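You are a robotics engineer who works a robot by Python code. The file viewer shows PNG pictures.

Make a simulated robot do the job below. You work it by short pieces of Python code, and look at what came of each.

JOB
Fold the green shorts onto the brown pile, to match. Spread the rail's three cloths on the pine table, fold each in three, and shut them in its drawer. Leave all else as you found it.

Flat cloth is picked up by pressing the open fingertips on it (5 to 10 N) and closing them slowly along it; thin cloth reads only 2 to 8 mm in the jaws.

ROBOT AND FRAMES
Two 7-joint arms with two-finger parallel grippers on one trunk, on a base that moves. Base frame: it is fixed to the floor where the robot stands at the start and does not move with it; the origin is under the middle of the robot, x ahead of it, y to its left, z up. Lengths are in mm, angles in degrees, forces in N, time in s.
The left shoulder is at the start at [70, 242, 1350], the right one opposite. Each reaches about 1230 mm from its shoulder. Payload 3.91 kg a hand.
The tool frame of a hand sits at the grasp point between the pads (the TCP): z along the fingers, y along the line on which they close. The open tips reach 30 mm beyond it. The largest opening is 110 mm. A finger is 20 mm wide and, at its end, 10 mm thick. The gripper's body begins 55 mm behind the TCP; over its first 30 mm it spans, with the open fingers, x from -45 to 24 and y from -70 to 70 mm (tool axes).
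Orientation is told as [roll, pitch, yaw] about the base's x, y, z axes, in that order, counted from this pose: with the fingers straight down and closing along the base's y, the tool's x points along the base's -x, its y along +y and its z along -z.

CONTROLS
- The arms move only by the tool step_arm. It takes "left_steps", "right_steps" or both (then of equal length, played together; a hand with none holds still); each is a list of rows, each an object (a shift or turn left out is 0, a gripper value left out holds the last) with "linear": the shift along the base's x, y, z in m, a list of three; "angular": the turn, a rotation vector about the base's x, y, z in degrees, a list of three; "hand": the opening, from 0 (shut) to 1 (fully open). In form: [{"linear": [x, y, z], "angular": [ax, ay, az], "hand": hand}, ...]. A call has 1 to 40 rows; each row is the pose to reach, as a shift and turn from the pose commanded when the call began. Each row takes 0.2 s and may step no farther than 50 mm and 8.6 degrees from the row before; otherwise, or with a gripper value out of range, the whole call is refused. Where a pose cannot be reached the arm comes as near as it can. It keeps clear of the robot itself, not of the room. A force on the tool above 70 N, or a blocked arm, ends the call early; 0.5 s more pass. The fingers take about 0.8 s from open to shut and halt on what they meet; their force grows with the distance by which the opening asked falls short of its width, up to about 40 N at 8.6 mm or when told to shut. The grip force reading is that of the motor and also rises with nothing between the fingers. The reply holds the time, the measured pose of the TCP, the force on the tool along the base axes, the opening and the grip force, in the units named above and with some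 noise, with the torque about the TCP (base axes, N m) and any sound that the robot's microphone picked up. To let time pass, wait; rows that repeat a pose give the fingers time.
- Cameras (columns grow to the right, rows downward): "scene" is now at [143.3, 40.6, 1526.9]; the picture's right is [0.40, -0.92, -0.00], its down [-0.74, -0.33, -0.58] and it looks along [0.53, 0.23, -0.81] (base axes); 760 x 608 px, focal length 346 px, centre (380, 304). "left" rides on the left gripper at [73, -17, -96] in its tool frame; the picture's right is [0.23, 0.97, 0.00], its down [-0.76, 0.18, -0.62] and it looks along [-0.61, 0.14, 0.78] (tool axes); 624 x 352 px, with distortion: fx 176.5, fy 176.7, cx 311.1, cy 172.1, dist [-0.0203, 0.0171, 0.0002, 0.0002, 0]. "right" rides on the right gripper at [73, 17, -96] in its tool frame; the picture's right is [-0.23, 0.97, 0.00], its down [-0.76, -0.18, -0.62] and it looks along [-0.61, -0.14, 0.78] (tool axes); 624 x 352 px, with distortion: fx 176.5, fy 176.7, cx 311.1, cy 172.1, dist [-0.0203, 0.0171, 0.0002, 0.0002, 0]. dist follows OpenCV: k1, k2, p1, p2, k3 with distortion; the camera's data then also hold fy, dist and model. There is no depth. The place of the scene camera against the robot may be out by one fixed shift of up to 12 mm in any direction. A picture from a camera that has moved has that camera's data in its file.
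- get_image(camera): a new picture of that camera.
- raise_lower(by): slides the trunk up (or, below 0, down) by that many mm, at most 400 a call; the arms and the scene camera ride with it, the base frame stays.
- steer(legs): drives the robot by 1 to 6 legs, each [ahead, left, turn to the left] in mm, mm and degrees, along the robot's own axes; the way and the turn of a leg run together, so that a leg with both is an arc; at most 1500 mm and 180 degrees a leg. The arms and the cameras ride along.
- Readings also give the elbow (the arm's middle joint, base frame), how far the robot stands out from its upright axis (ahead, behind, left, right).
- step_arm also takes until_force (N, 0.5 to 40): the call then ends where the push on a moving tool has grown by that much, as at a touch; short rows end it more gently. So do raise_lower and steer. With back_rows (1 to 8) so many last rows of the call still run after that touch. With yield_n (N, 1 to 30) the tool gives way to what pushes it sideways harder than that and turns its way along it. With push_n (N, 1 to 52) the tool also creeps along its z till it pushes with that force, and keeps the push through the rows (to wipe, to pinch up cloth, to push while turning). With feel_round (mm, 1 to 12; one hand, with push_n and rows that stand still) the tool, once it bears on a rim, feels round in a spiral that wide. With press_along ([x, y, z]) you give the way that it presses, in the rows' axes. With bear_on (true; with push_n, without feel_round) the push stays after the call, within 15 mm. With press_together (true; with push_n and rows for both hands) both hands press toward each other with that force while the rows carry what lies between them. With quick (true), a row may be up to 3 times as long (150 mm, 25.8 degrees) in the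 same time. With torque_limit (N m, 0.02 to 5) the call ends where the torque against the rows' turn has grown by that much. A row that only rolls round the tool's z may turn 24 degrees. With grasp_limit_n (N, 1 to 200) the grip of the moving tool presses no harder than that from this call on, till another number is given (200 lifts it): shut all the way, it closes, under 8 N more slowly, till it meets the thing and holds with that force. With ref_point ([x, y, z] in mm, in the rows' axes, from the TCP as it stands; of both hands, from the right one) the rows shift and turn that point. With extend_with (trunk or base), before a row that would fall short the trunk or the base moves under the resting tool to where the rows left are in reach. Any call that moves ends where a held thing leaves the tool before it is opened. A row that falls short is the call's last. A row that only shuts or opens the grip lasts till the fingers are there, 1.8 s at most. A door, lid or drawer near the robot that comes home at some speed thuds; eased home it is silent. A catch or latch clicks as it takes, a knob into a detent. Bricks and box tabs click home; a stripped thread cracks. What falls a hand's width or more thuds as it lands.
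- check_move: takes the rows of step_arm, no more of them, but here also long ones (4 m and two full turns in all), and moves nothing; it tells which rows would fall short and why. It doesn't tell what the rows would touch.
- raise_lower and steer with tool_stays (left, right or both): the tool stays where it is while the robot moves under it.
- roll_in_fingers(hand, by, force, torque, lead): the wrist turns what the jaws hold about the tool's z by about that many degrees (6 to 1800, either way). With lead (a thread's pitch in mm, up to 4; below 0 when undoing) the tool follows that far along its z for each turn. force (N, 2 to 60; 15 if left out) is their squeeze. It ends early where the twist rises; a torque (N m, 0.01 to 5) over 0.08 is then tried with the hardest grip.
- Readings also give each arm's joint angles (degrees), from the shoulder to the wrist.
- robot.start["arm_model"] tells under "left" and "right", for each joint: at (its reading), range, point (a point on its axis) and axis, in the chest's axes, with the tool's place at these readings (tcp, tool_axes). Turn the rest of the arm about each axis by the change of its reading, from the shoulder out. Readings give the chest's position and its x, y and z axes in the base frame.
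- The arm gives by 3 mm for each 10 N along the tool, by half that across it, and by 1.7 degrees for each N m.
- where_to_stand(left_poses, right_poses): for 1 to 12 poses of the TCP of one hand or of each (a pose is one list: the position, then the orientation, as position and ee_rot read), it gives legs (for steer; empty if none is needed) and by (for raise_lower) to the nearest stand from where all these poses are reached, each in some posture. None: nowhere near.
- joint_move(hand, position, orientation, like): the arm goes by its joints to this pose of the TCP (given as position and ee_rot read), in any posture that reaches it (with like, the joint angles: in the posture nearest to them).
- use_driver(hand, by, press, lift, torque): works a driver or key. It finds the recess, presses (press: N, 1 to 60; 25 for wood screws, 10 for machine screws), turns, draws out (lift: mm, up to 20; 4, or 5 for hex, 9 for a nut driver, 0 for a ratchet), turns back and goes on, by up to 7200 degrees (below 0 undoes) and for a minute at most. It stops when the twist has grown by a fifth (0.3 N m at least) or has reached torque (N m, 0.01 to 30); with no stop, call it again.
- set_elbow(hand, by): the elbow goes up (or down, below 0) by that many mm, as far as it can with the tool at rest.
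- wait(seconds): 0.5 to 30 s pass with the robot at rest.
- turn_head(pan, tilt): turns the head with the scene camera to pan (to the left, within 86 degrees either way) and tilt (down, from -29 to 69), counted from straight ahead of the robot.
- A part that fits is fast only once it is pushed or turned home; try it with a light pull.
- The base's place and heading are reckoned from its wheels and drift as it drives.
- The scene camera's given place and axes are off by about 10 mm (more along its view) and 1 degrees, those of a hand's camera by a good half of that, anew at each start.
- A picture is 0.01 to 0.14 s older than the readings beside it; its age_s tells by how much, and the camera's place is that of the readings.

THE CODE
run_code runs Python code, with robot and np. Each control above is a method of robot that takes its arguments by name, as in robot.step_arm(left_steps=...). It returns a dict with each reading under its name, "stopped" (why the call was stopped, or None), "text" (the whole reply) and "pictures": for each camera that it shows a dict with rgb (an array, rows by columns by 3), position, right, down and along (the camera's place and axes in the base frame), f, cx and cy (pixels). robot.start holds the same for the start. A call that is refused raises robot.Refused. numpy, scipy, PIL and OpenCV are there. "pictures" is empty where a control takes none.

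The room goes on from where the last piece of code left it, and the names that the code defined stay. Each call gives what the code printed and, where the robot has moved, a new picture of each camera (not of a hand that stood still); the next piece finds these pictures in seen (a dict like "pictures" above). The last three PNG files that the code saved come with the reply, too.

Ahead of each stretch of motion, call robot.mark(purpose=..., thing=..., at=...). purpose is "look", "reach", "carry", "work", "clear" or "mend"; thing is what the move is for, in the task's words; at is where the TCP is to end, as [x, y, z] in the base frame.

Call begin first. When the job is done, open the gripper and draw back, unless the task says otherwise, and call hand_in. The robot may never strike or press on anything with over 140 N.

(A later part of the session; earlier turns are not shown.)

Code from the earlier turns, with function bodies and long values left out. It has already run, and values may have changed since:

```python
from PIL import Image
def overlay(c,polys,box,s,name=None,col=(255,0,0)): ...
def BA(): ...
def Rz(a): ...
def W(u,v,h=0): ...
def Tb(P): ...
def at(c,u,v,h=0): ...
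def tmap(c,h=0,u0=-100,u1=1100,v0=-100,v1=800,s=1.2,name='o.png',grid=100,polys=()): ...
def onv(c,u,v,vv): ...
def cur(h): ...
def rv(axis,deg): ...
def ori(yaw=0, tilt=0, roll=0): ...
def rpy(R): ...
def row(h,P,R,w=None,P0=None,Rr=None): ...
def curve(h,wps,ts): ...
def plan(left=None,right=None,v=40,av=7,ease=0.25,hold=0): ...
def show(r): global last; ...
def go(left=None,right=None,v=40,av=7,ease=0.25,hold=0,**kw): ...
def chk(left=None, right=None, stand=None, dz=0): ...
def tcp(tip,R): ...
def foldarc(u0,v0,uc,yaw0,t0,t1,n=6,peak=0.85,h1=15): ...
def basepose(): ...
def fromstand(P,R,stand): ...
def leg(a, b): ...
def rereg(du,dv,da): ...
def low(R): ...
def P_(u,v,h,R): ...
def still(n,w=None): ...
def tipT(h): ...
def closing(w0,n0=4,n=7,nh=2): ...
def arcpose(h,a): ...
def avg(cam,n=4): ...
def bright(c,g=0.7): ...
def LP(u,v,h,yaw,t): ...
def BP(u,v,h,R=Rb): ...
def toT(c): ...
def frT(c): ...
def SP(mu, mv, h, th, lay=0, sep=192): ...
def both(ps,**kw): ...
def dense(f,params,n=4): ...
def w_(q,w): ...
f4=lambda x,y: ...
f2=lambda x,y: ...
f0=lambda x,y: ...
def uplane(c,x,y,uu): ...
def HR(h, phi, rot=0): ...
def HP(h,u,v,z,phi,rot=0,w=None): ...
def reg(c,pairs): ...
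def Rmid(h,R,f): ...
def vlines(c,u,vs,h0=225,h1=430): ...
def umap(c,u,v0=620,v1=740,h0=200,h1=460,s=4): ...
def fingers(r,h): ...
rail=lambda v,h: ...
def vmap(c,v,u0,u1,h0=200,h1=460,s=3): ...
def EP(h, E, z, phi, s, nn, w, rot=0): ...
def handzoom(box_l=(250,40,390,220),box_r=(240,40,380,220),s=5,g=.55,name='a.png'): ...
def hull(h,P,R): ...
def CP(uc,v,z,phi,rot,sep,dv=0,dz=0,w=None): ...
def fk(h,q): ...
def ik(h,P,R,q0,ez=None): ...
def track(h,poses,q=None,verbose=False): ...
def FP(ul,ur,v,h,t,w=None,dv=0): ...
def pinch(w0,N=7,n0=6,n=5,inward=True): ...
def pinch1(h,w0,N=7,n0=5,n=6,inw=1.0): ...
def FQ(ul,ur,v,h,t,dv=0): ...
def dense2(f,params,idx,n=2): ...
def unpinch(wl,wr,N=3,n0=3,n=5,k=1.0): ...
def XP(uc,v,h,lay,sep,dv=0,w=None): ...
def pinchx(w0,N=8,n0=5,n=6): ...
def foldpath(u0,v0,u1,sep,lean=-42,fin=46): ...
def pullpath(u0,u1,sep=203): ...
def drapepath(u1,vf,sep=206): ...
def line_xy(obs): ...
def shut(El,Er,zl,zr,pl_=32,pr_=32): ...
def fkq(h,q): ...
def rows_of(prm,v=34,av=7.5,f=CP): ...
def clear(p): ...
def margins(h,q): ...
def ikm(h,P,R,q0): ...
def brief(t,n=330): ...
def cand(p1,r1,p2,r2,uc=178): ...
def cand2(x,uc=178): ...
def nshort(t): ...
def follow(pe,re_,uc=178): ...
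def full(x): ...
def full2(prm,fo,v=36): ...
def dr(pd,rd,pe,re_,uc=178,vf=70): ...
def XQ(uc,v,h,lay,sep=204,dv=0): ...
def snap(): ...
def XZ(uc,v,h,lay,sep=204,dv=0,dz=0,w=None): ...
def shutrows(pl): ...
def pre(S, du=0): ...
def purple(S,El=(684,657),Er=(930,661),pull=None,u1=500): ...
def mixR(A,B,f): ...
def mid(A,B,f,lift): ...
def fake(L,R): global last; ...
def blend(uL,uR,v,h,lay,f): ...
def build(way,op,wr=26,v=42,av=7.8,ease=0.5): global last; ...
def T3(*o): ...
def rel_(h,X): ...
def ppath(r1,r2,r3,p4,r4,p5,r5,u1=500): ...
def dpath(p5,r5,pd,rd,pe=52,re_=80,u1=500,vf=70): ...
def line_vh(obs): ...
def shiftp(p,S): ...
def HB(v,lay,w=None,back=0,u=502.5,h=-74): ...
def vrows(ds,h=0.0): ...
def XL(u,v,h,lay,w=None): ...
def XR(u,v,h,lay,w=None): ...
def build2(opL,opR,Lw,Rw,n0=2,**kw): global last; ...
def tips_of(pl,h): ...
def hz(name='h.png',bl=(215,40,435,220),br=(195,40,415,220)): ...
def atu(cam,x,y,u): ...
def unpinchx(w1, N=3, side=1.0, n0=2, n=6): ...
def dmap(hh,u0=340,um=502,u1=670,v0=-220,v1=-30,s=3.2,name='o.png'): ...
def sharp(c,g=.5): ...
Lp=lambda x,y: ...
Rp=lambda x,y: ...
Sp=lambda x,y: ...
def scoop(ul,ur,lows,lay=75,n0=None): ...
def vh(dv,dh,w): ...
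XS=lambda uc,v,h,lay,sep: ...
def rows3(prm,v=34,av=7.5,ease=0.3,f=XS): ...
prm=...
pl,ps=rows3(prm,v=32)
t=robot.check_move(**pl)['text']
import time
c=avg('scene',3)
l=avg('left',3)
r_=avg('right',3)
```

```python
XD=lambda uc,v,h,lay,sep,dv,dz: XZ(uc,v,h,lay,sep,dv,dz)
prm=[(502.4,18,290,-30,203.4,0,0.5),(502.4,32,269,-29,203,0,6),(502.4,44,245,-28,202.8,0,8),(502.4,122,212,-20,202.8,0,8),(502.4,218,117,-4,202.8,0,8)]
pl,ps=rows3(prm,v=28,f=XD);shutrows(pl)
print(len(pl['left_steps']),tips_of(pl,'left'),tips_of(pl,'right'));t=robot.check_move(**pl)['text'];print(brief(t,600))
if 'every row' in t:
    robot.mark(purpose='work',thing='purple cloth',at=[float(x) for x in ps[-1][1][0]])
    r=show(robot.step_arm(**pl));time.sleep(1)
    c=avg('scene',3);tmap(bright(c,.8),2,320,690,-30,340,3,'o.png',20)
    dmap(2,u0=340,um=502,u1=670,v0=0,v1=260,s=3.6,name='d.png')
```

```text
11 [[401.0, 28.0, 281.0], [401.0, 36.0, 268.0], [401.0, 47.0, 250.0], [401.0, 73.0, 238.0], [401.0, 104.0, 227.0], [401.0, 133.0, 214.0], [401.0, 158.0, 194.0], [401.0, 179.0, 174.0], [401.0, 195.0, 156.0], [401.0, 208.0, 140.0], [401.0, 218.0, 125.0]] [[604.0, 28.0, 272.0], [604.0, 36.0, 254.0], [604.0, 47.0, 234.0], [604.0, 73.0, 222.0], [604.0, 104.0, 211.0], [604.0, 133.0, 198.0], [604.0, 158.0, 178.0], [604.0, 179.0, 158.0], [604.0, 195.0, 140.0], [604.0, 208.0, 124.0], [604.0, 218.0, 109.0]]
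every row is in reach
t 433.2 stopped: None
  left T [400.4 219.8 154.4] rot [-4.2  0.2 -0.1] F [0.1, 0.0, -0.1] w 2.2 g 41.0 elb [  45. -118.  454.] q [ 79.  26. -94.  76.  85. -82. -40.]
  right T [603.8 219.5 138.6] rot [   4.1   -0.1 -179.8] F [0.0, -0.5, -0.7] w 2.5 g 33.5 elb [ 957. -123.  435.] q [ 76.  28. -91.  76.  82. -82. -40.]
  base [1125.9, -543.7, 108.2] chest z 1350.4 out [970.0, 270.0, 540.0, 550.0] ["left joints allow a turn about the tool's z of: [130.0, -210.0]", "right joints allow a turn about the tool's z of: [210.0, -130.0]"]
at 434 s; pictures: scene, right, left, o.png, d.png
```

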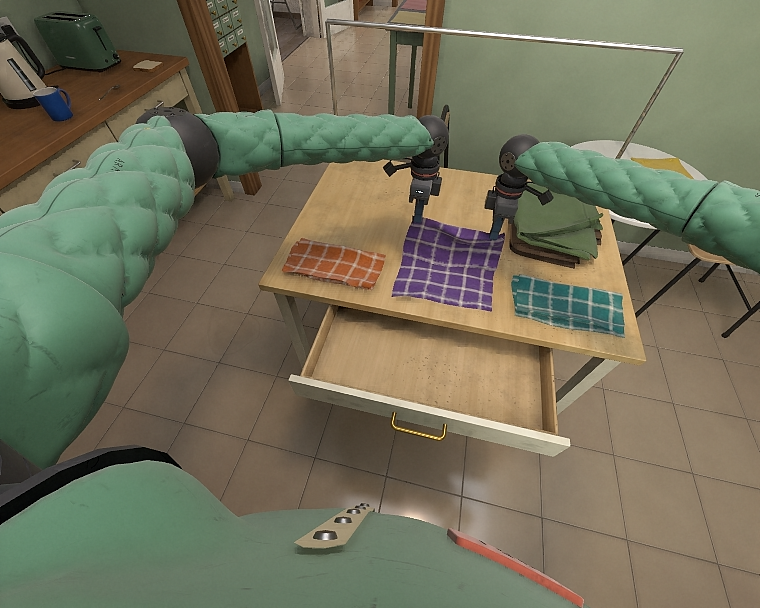

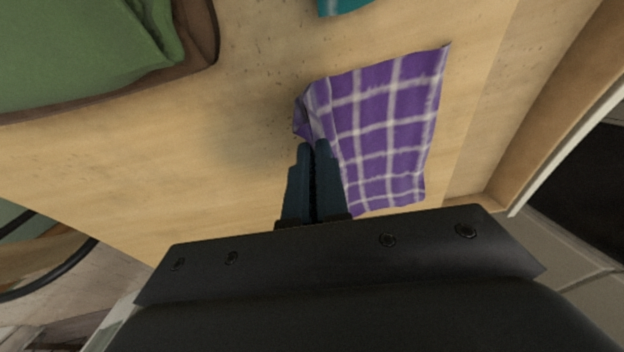

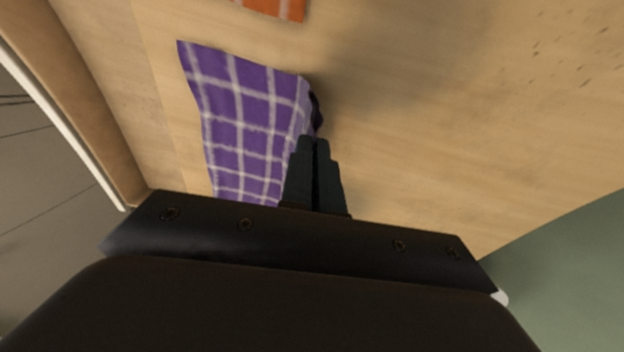

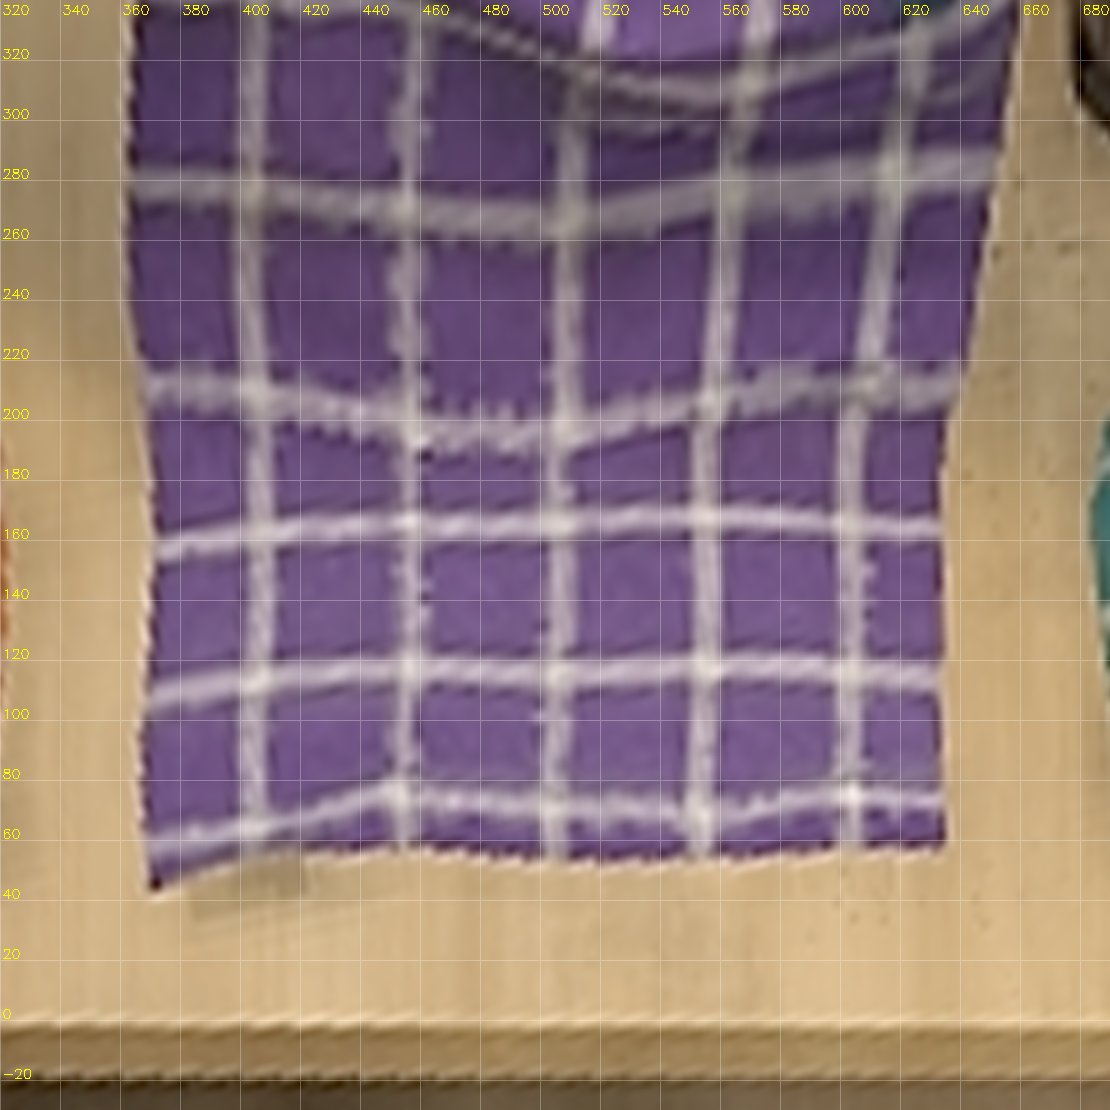

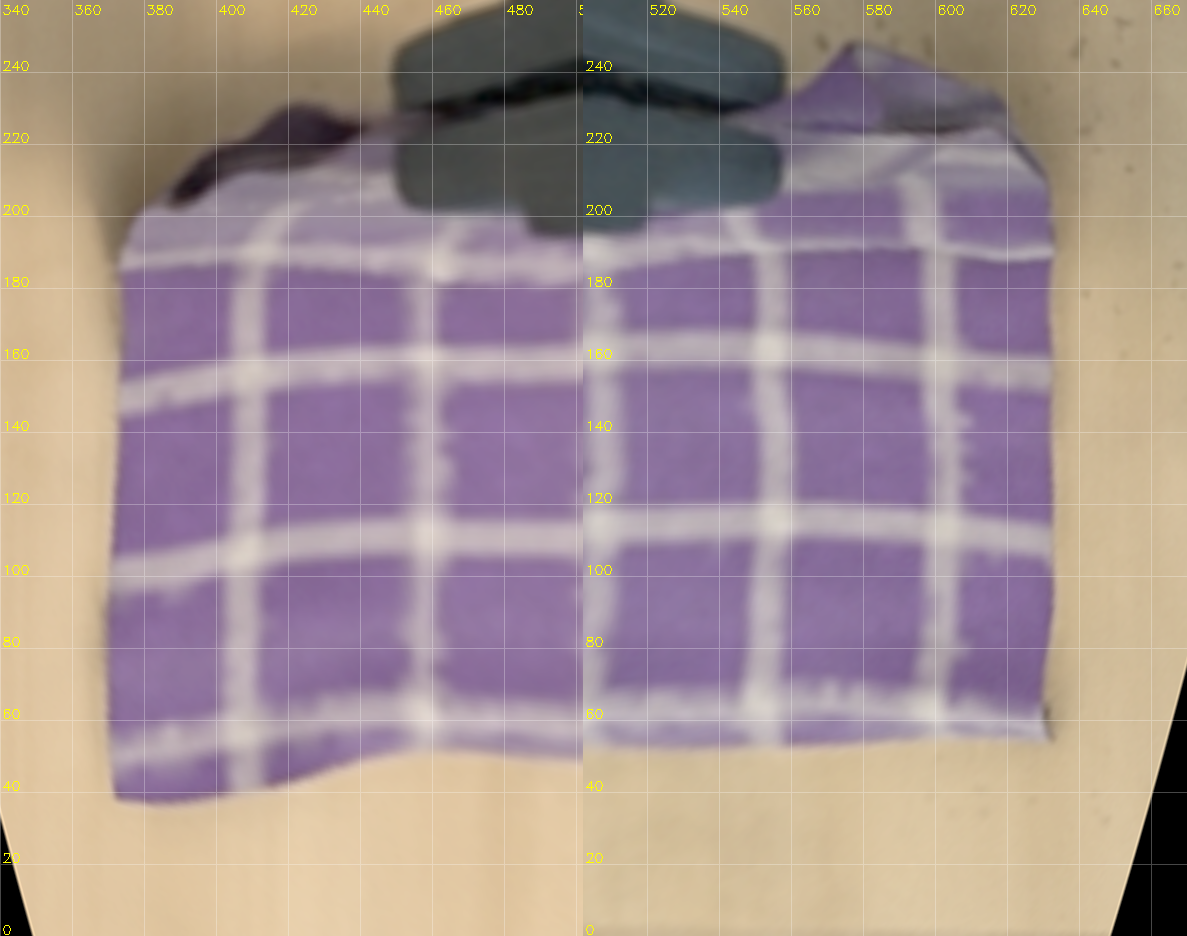

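```python
prm=[(502.4,218,117,-4,202.8,0,8),(502.4,187,100,7,202.8,-1.5,7),(502.2,122,54,29,203,-4.5,3),(502,54,15,46,203,-6.5,0)]
pl,ps=rows3(prm,v=24,f=XD);shutrows(pl)
print(len(pl['left_steps']),tips_of(pl,'left'),tips_of(pl,'right'));t=robot.check_move(**pl)['text'];print(brief(t,600))
if 'every row' in t:
    robot.mark(purpose='work',thing='purple cloth',at=[float(x) for x in ps[-1][1][0]])
    r=show(robot.step_arm(**pl));time.sleep(1)
    c=avg('scene',3);tmap(bright(c,.8),6,320,690,-30,260,3,'o.png',20)
    l,r_=hz('h2.png',(220,40,440,230),(190,40,410,230))
```

```text
11 [[401.0, 206.0, 119.0], [401.0, 193.0, 112.0], [401.0, 179.0, 102.0], [401.0, 162.0, 90.0], [401.0, 144.0, 77.0], [401.0, 125.0, 62.0], [401.0, 106.0, 49.0], [401.0, 88.0, 38.0], [401.0, 73.0, 29.0], [401.0, 59.0, 21.0], [400.0, 47.0, 15.0]] [[604.0, 207.0, 103.0], [604.0, 196.0, 97.0], [604.0, 182.0, 89.0], [604.0, 167.0, 79.0], [604.0, 151.0, 67.0], [604.0, 133.0, 55.0], [604.0, 115.0, 44.0], [604.0, 99.0, 35.0], [604.0, 84.0, 27.0], [604.0, 72.0, 21.0], [604.0, 60.0, 15.0]]
every row is in reach
t 436.5 stopped: None
  left T [400.6  26.1  35.5] rot [46.1 -0.2  0.1] F [1.2, 0.5, 3.2] w 2.5 g 40.0 elb [ -58. -212.  353.] q [  64.   39. -105.  113.    8.  -72.    9.]
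  right T [603.   39.3  35.3] rot [ -45.9   -0.2 -180.1] F [0.1, -0.3, -0.6] w 2.5 g 33.8 elb [1059. -222.  343.] q [  62.   40. -102.  112.    9.  -70.    6.]
  base [1125.9, -543.7, 108.2] chest z 1349.5 out [740.0, 270.0, 640.0, 650.0] ["left joints allow a turn about the tool's z of: [220.0, -250.0]", "right joints allow a turn about the tool's z of: [250.0, -210.0]"]
at 437 s; pictures: scene, right, left, o.png, h2.png
```

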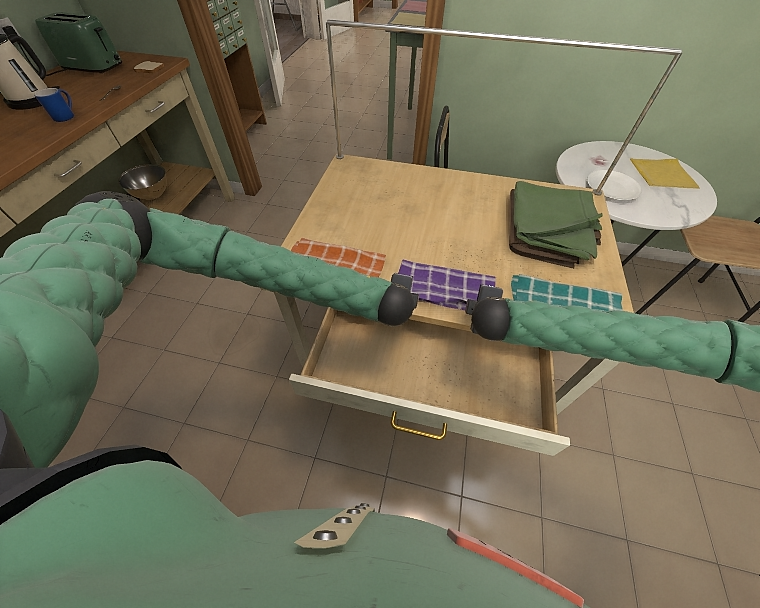

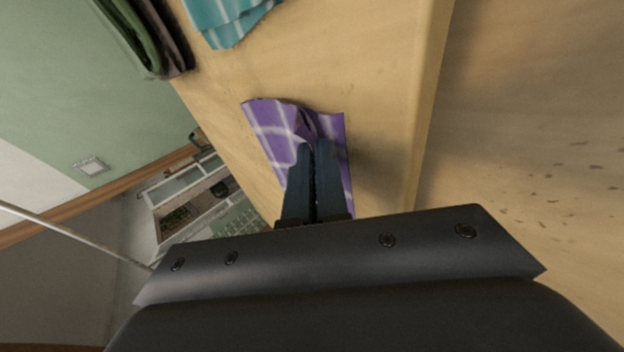

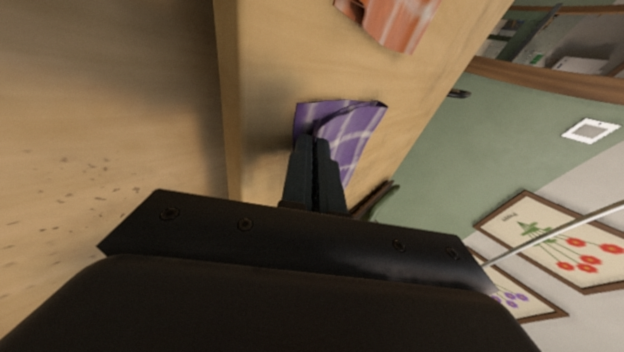

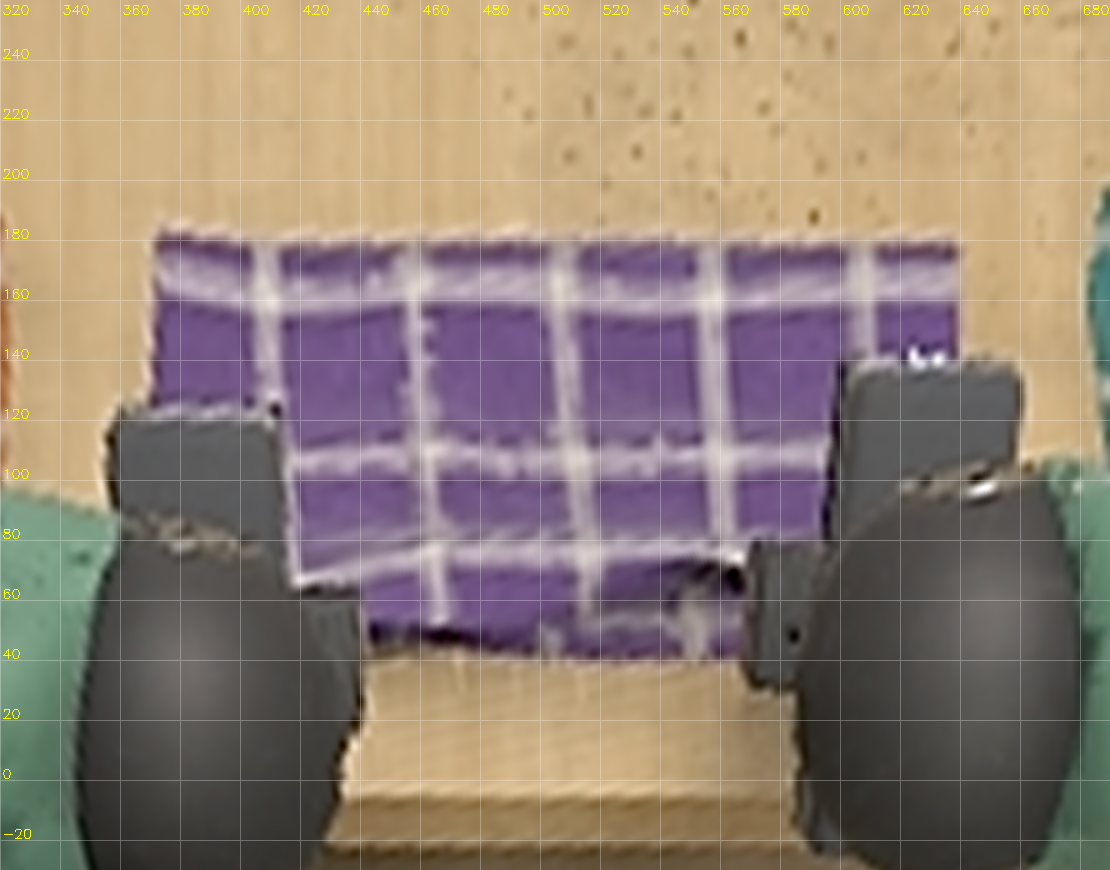

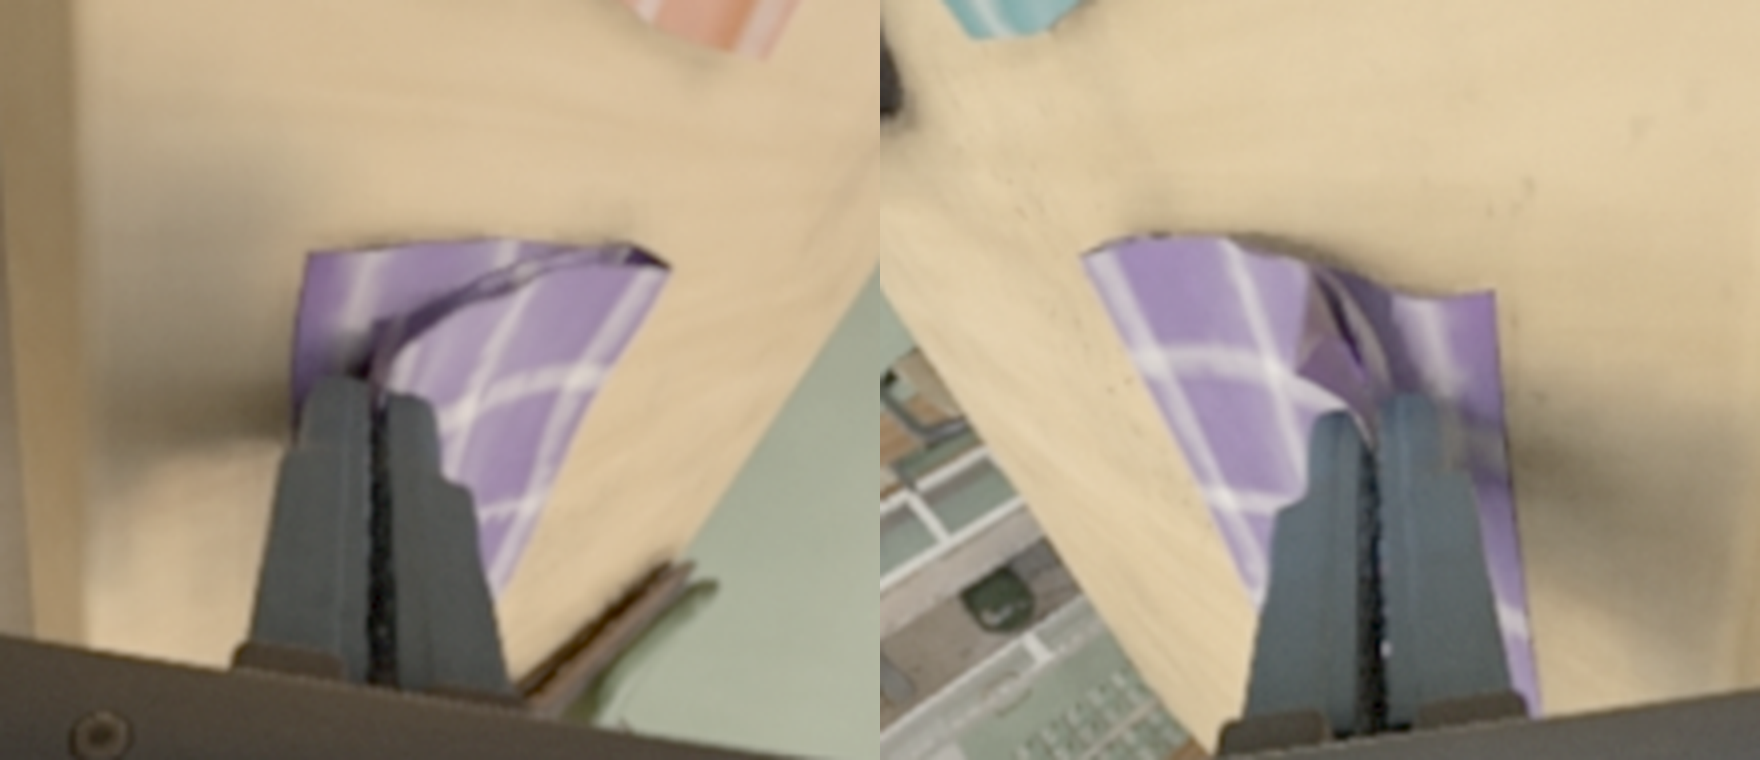

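```python
print('L corner',at(l,296.75,103.25,2),'L hinge',at(l,220+668/4,40+268/4,8))
print('R corner',at(r_,343.25,112.75,2),'R hinge',at(r_,190+(1085-880)/4,40+257/4,8))
Image.fromarray(np.hstack([umap(bright(l,.55),374,10,200,-10,60,5),umap(bright(r_,.55),630,10,200,-10,60,5)])).save('u.png')
Image.fromarray(bright(c,.7)['rgb'][250:325,385:515]).resize((1560,900),Image.BICUBIC).save('s.png')
```

```text
L corner [369.1  35.5   2. ] L hinge [381.3 195.7   8. ]
R corner [630.9  38.1   2. ] R hinge [629.2 189.7   8. ]
at 437 s; pictures: u.png, s.png
```

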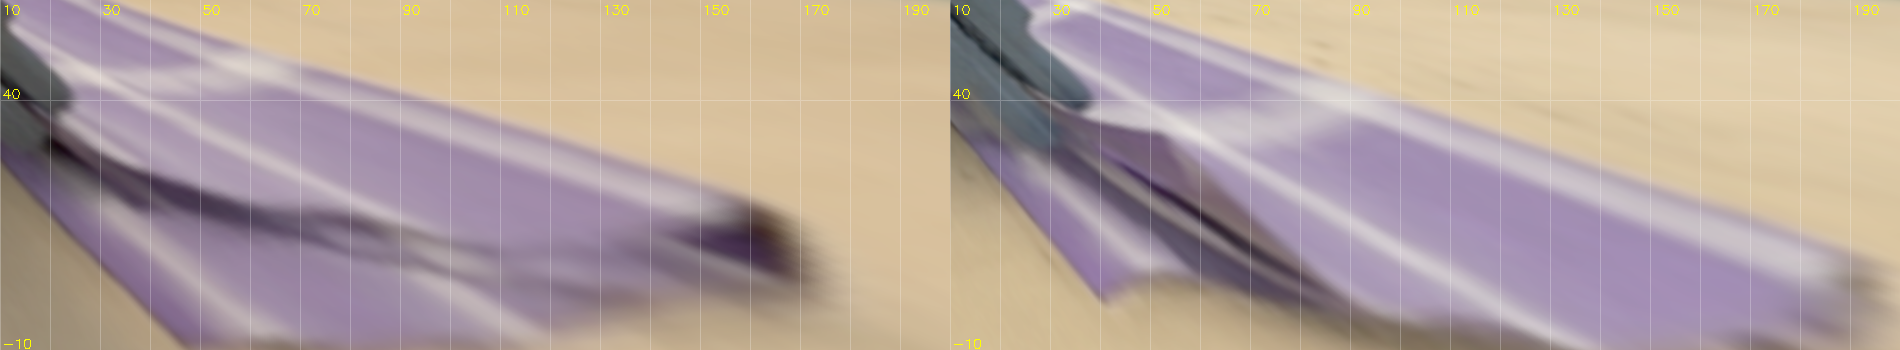

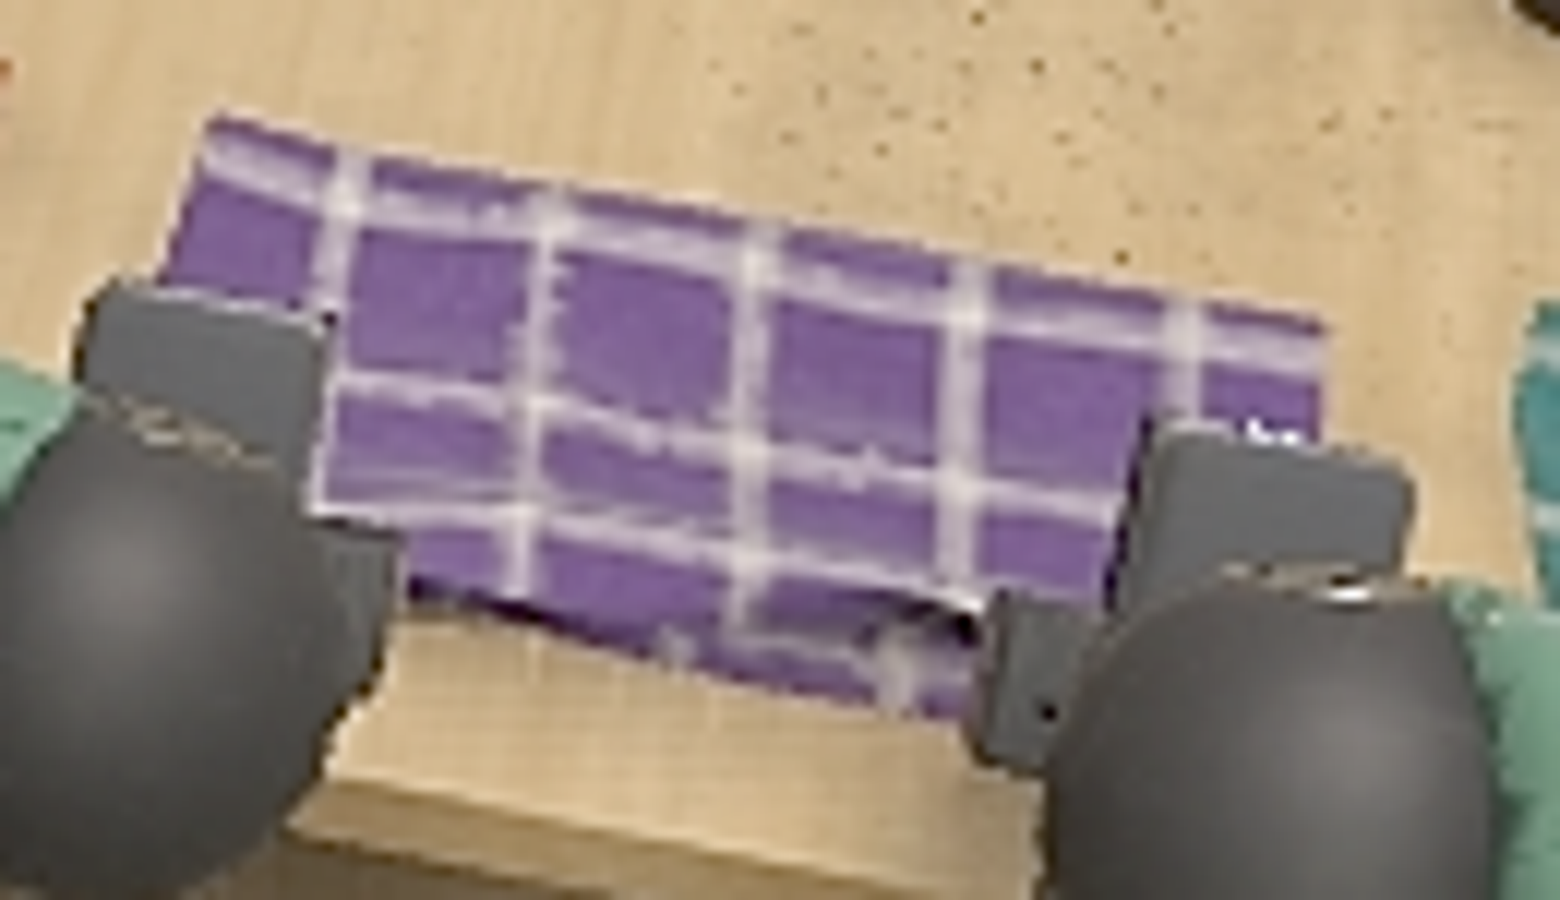

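```python
ps=[XZ(502,44,16,47,203,-1,0)]
pl=shutrows(plan([q[0] for q in ps],[q[1] for q in ps],v=8,av=7,ease=0.3))
print(tips_of(pl,'left'),tips_of(pl,'right'))
robot.mark(purpose='work',thing='purple cloth',at=[float(x) for x in ps[-1][1][0]])
r=show(robot.step_arm(**pl));time.sleep(.5)
c=avg('scene',3);tmap(bright(c,.8),6,320,690,-30,260,3,'o.png',20)
l,r_=hz('h2.png',(220,40,440,230),(190,40,410,230))
```

```text
[[401.0, 46.0, 15.0], [401.0, 44.0, 16.0], [401.0, 43.0, 16.0]] [[603.0, 56.0, 15.0], [603.0, 50.0, 16.0], [604.0, 45.0, 16.0]]
t 437.6 stopped: None
  left T [401.2  21.3  36.6] rot [46.9  0.1  0.1] F [1.4, 0.8, 2.9] w 2.5 g 39.4 elb [ -57. -214.  351.] q [  64.   39. -105.  114.    7.  -73.   10.]
  right T [603.8  23.3  36.5] rot [ -46.8   -0.1 -180.1] F [-0.1, 0.3, -0.9] w 2.5 g 33.3 elb [1064. -227.  339.] q [  61.   41. -102.  114.    7.  -72.    7.]
  base [1125.9, -543.7, 108.2] chest z 1349.5 out [730.0, 270.0, 640.0, 660.0] ["left joints allow a turn about the tool's z of: [220.0, -250.0]", "right joints allow a turn about the tool's z of: [250.0, -220.0]"]
at 438 s; pictures: scene, right, left, o.png, h2.png
```

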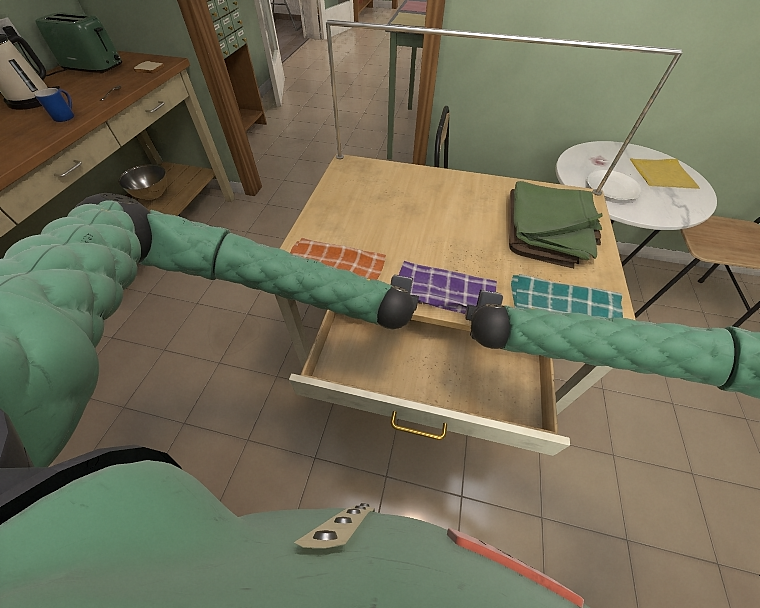

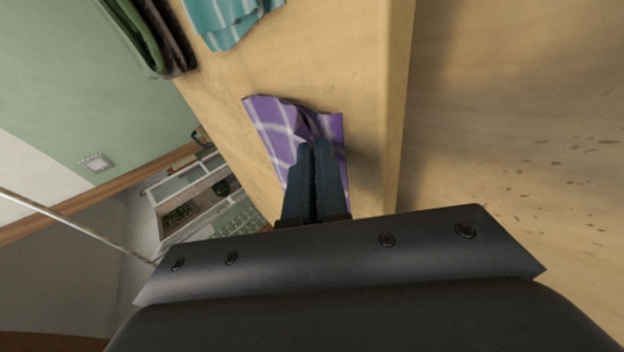

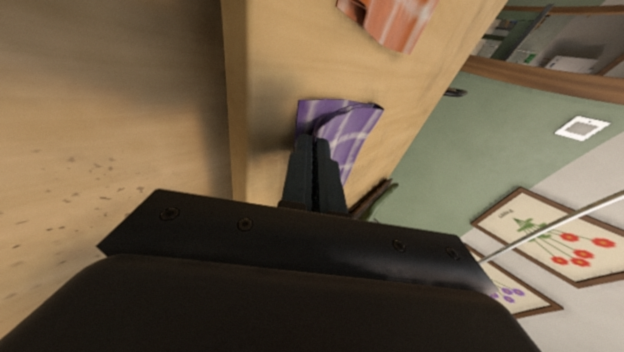

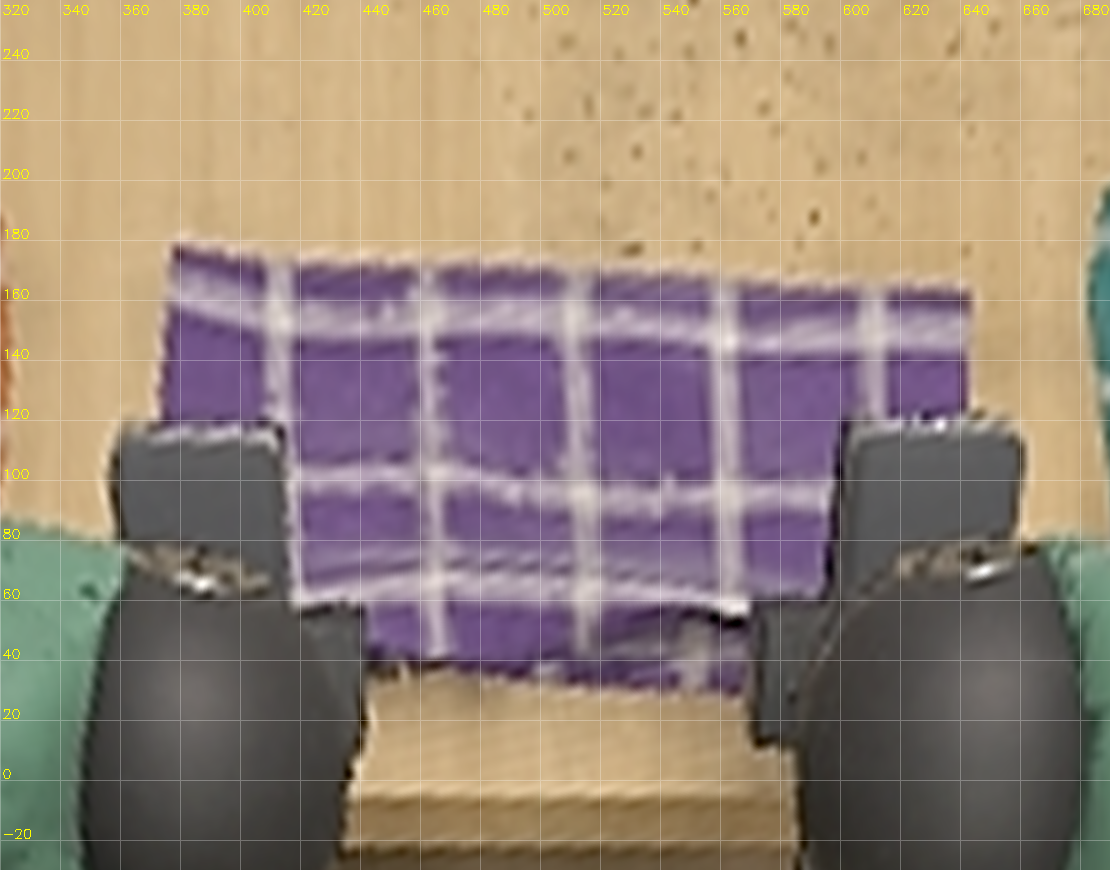

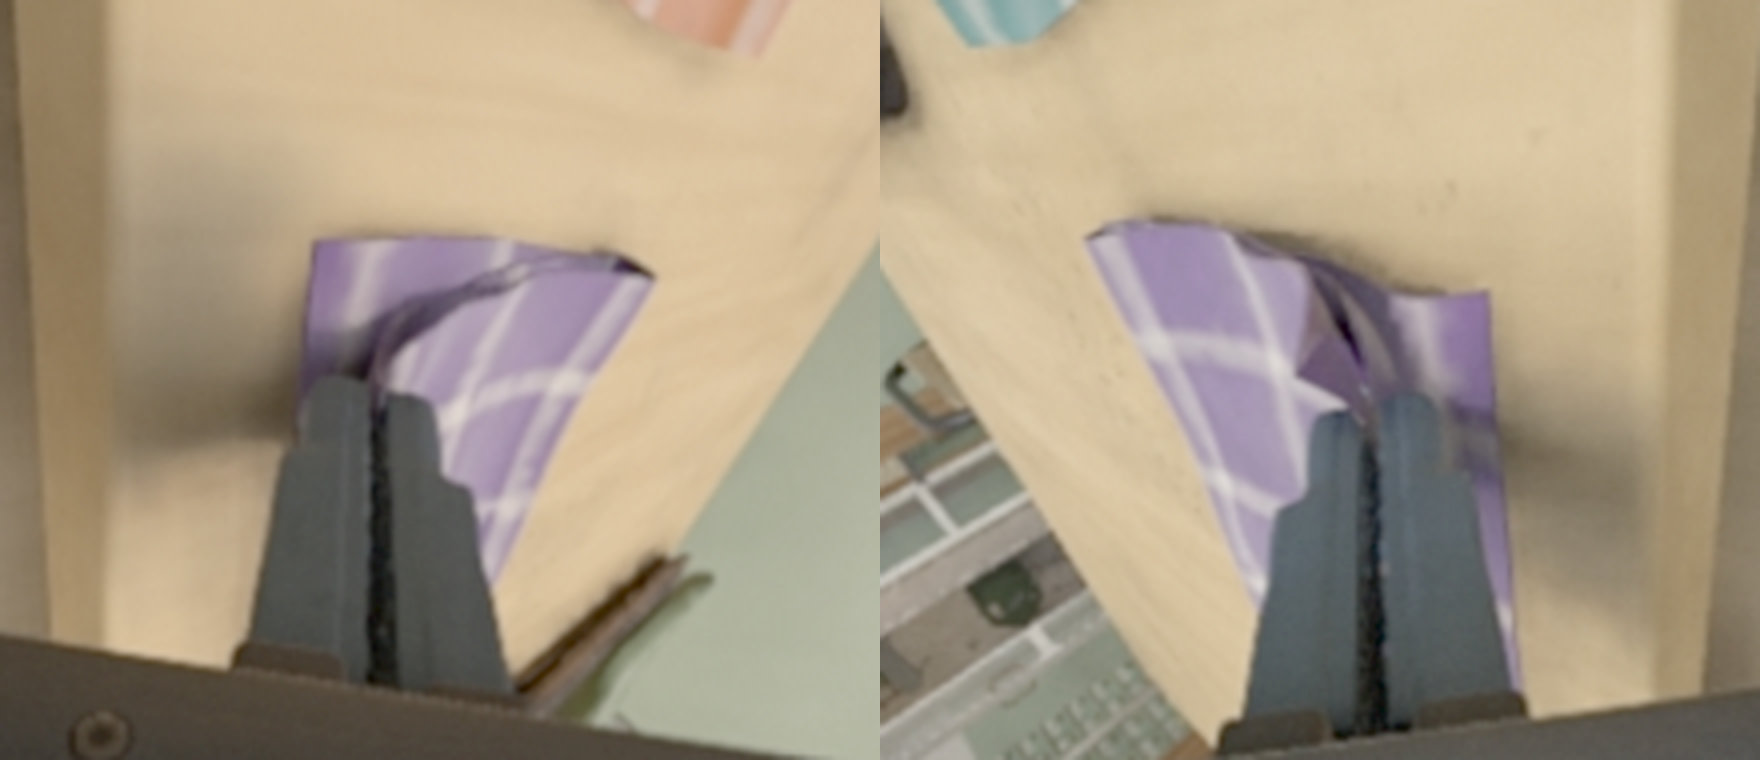

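```python
op=XZ(502,45,23,47,203,-1,0,22)
way=[XZ(502,10,28,47,203,-1,0,24),XZ(502,10,58,46,203,0,0,24),XZ(502,50,72,44,203,0,0,24),XZ(502,86,62,42,203,0,0,24)]
pl=build2(op[0],op[1],[q[0] for q in way],[q[1] for q in way],n0=2,v=28,av=7.5,ease=0.25)
print(len(pl['left_steps']),tips_of(pl,'left'),[round(x['hand']*110) for x in pl['left_steps']]);t=robot.check_move(**pl)['text'];print(brief(t,600))
if 'every row' in t:
    robot.mark(purpose='clear',thing='purple cloth',at=[float(x) for x in way[-1][1][0]])
    r=show(robot.step_arm(**pl));time.sleep(.5)
    c=avg('scene',3);tmap(bright(c,.8),6,320,690,-30,260,3,'o.png',20)
    dmap(5,u0=340,um=502,u1=670,v0=-10,v1=210,s=4,name='d.png')
    l,r_=hz('h2.png',(180,40,420,230),(200,40,440,230))
```

```text
8 [[400.0, 44.0, 23.0], [400.0, 44.0, 23.0], [400.0, 18.0, 25.0], [401.0, 9.0, 34.0], [400.0, 13.0, 62.0], [400.0, 44.0, 72.0], [401.0, 67.0, 70.0], [401.0, 86.0, 62.0]] [22, 22, 23, 24, 24, 24, 24, 24]
every row is in reach
t 439.7 stopped: None
  left T [400.1  66.1  84.6] rot [42.2  0.  -0.2] F [1.1, 0.2, 2.6] w 22.3 g 0.0 elb [ -59. -196.  390.] q [  69.   39. -103.  112.   19.  -70.    3.]
  right T [603.1  66.   85.4] rot [ -42.3    0.1 -179.9] F [0.1, -0.2, -1.0] w 23.0 g 0.1 elb [1063. -208.  376.] q [ 67.  41. -99. 113.  19. -71.   1.]
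  base [1125.9, -543.8, 108.2] chest z 1350.0 out [780.0, 270.0, 640.0, 650.0] ["left joints allow a turn about the tool's z of: [210.0, -250.0]", "right joints allow a turn about the tool's z of: [250.0, -210.0]"]
at 440 s; pictures: scene, right, left, o.png, d.png, h2.png
```

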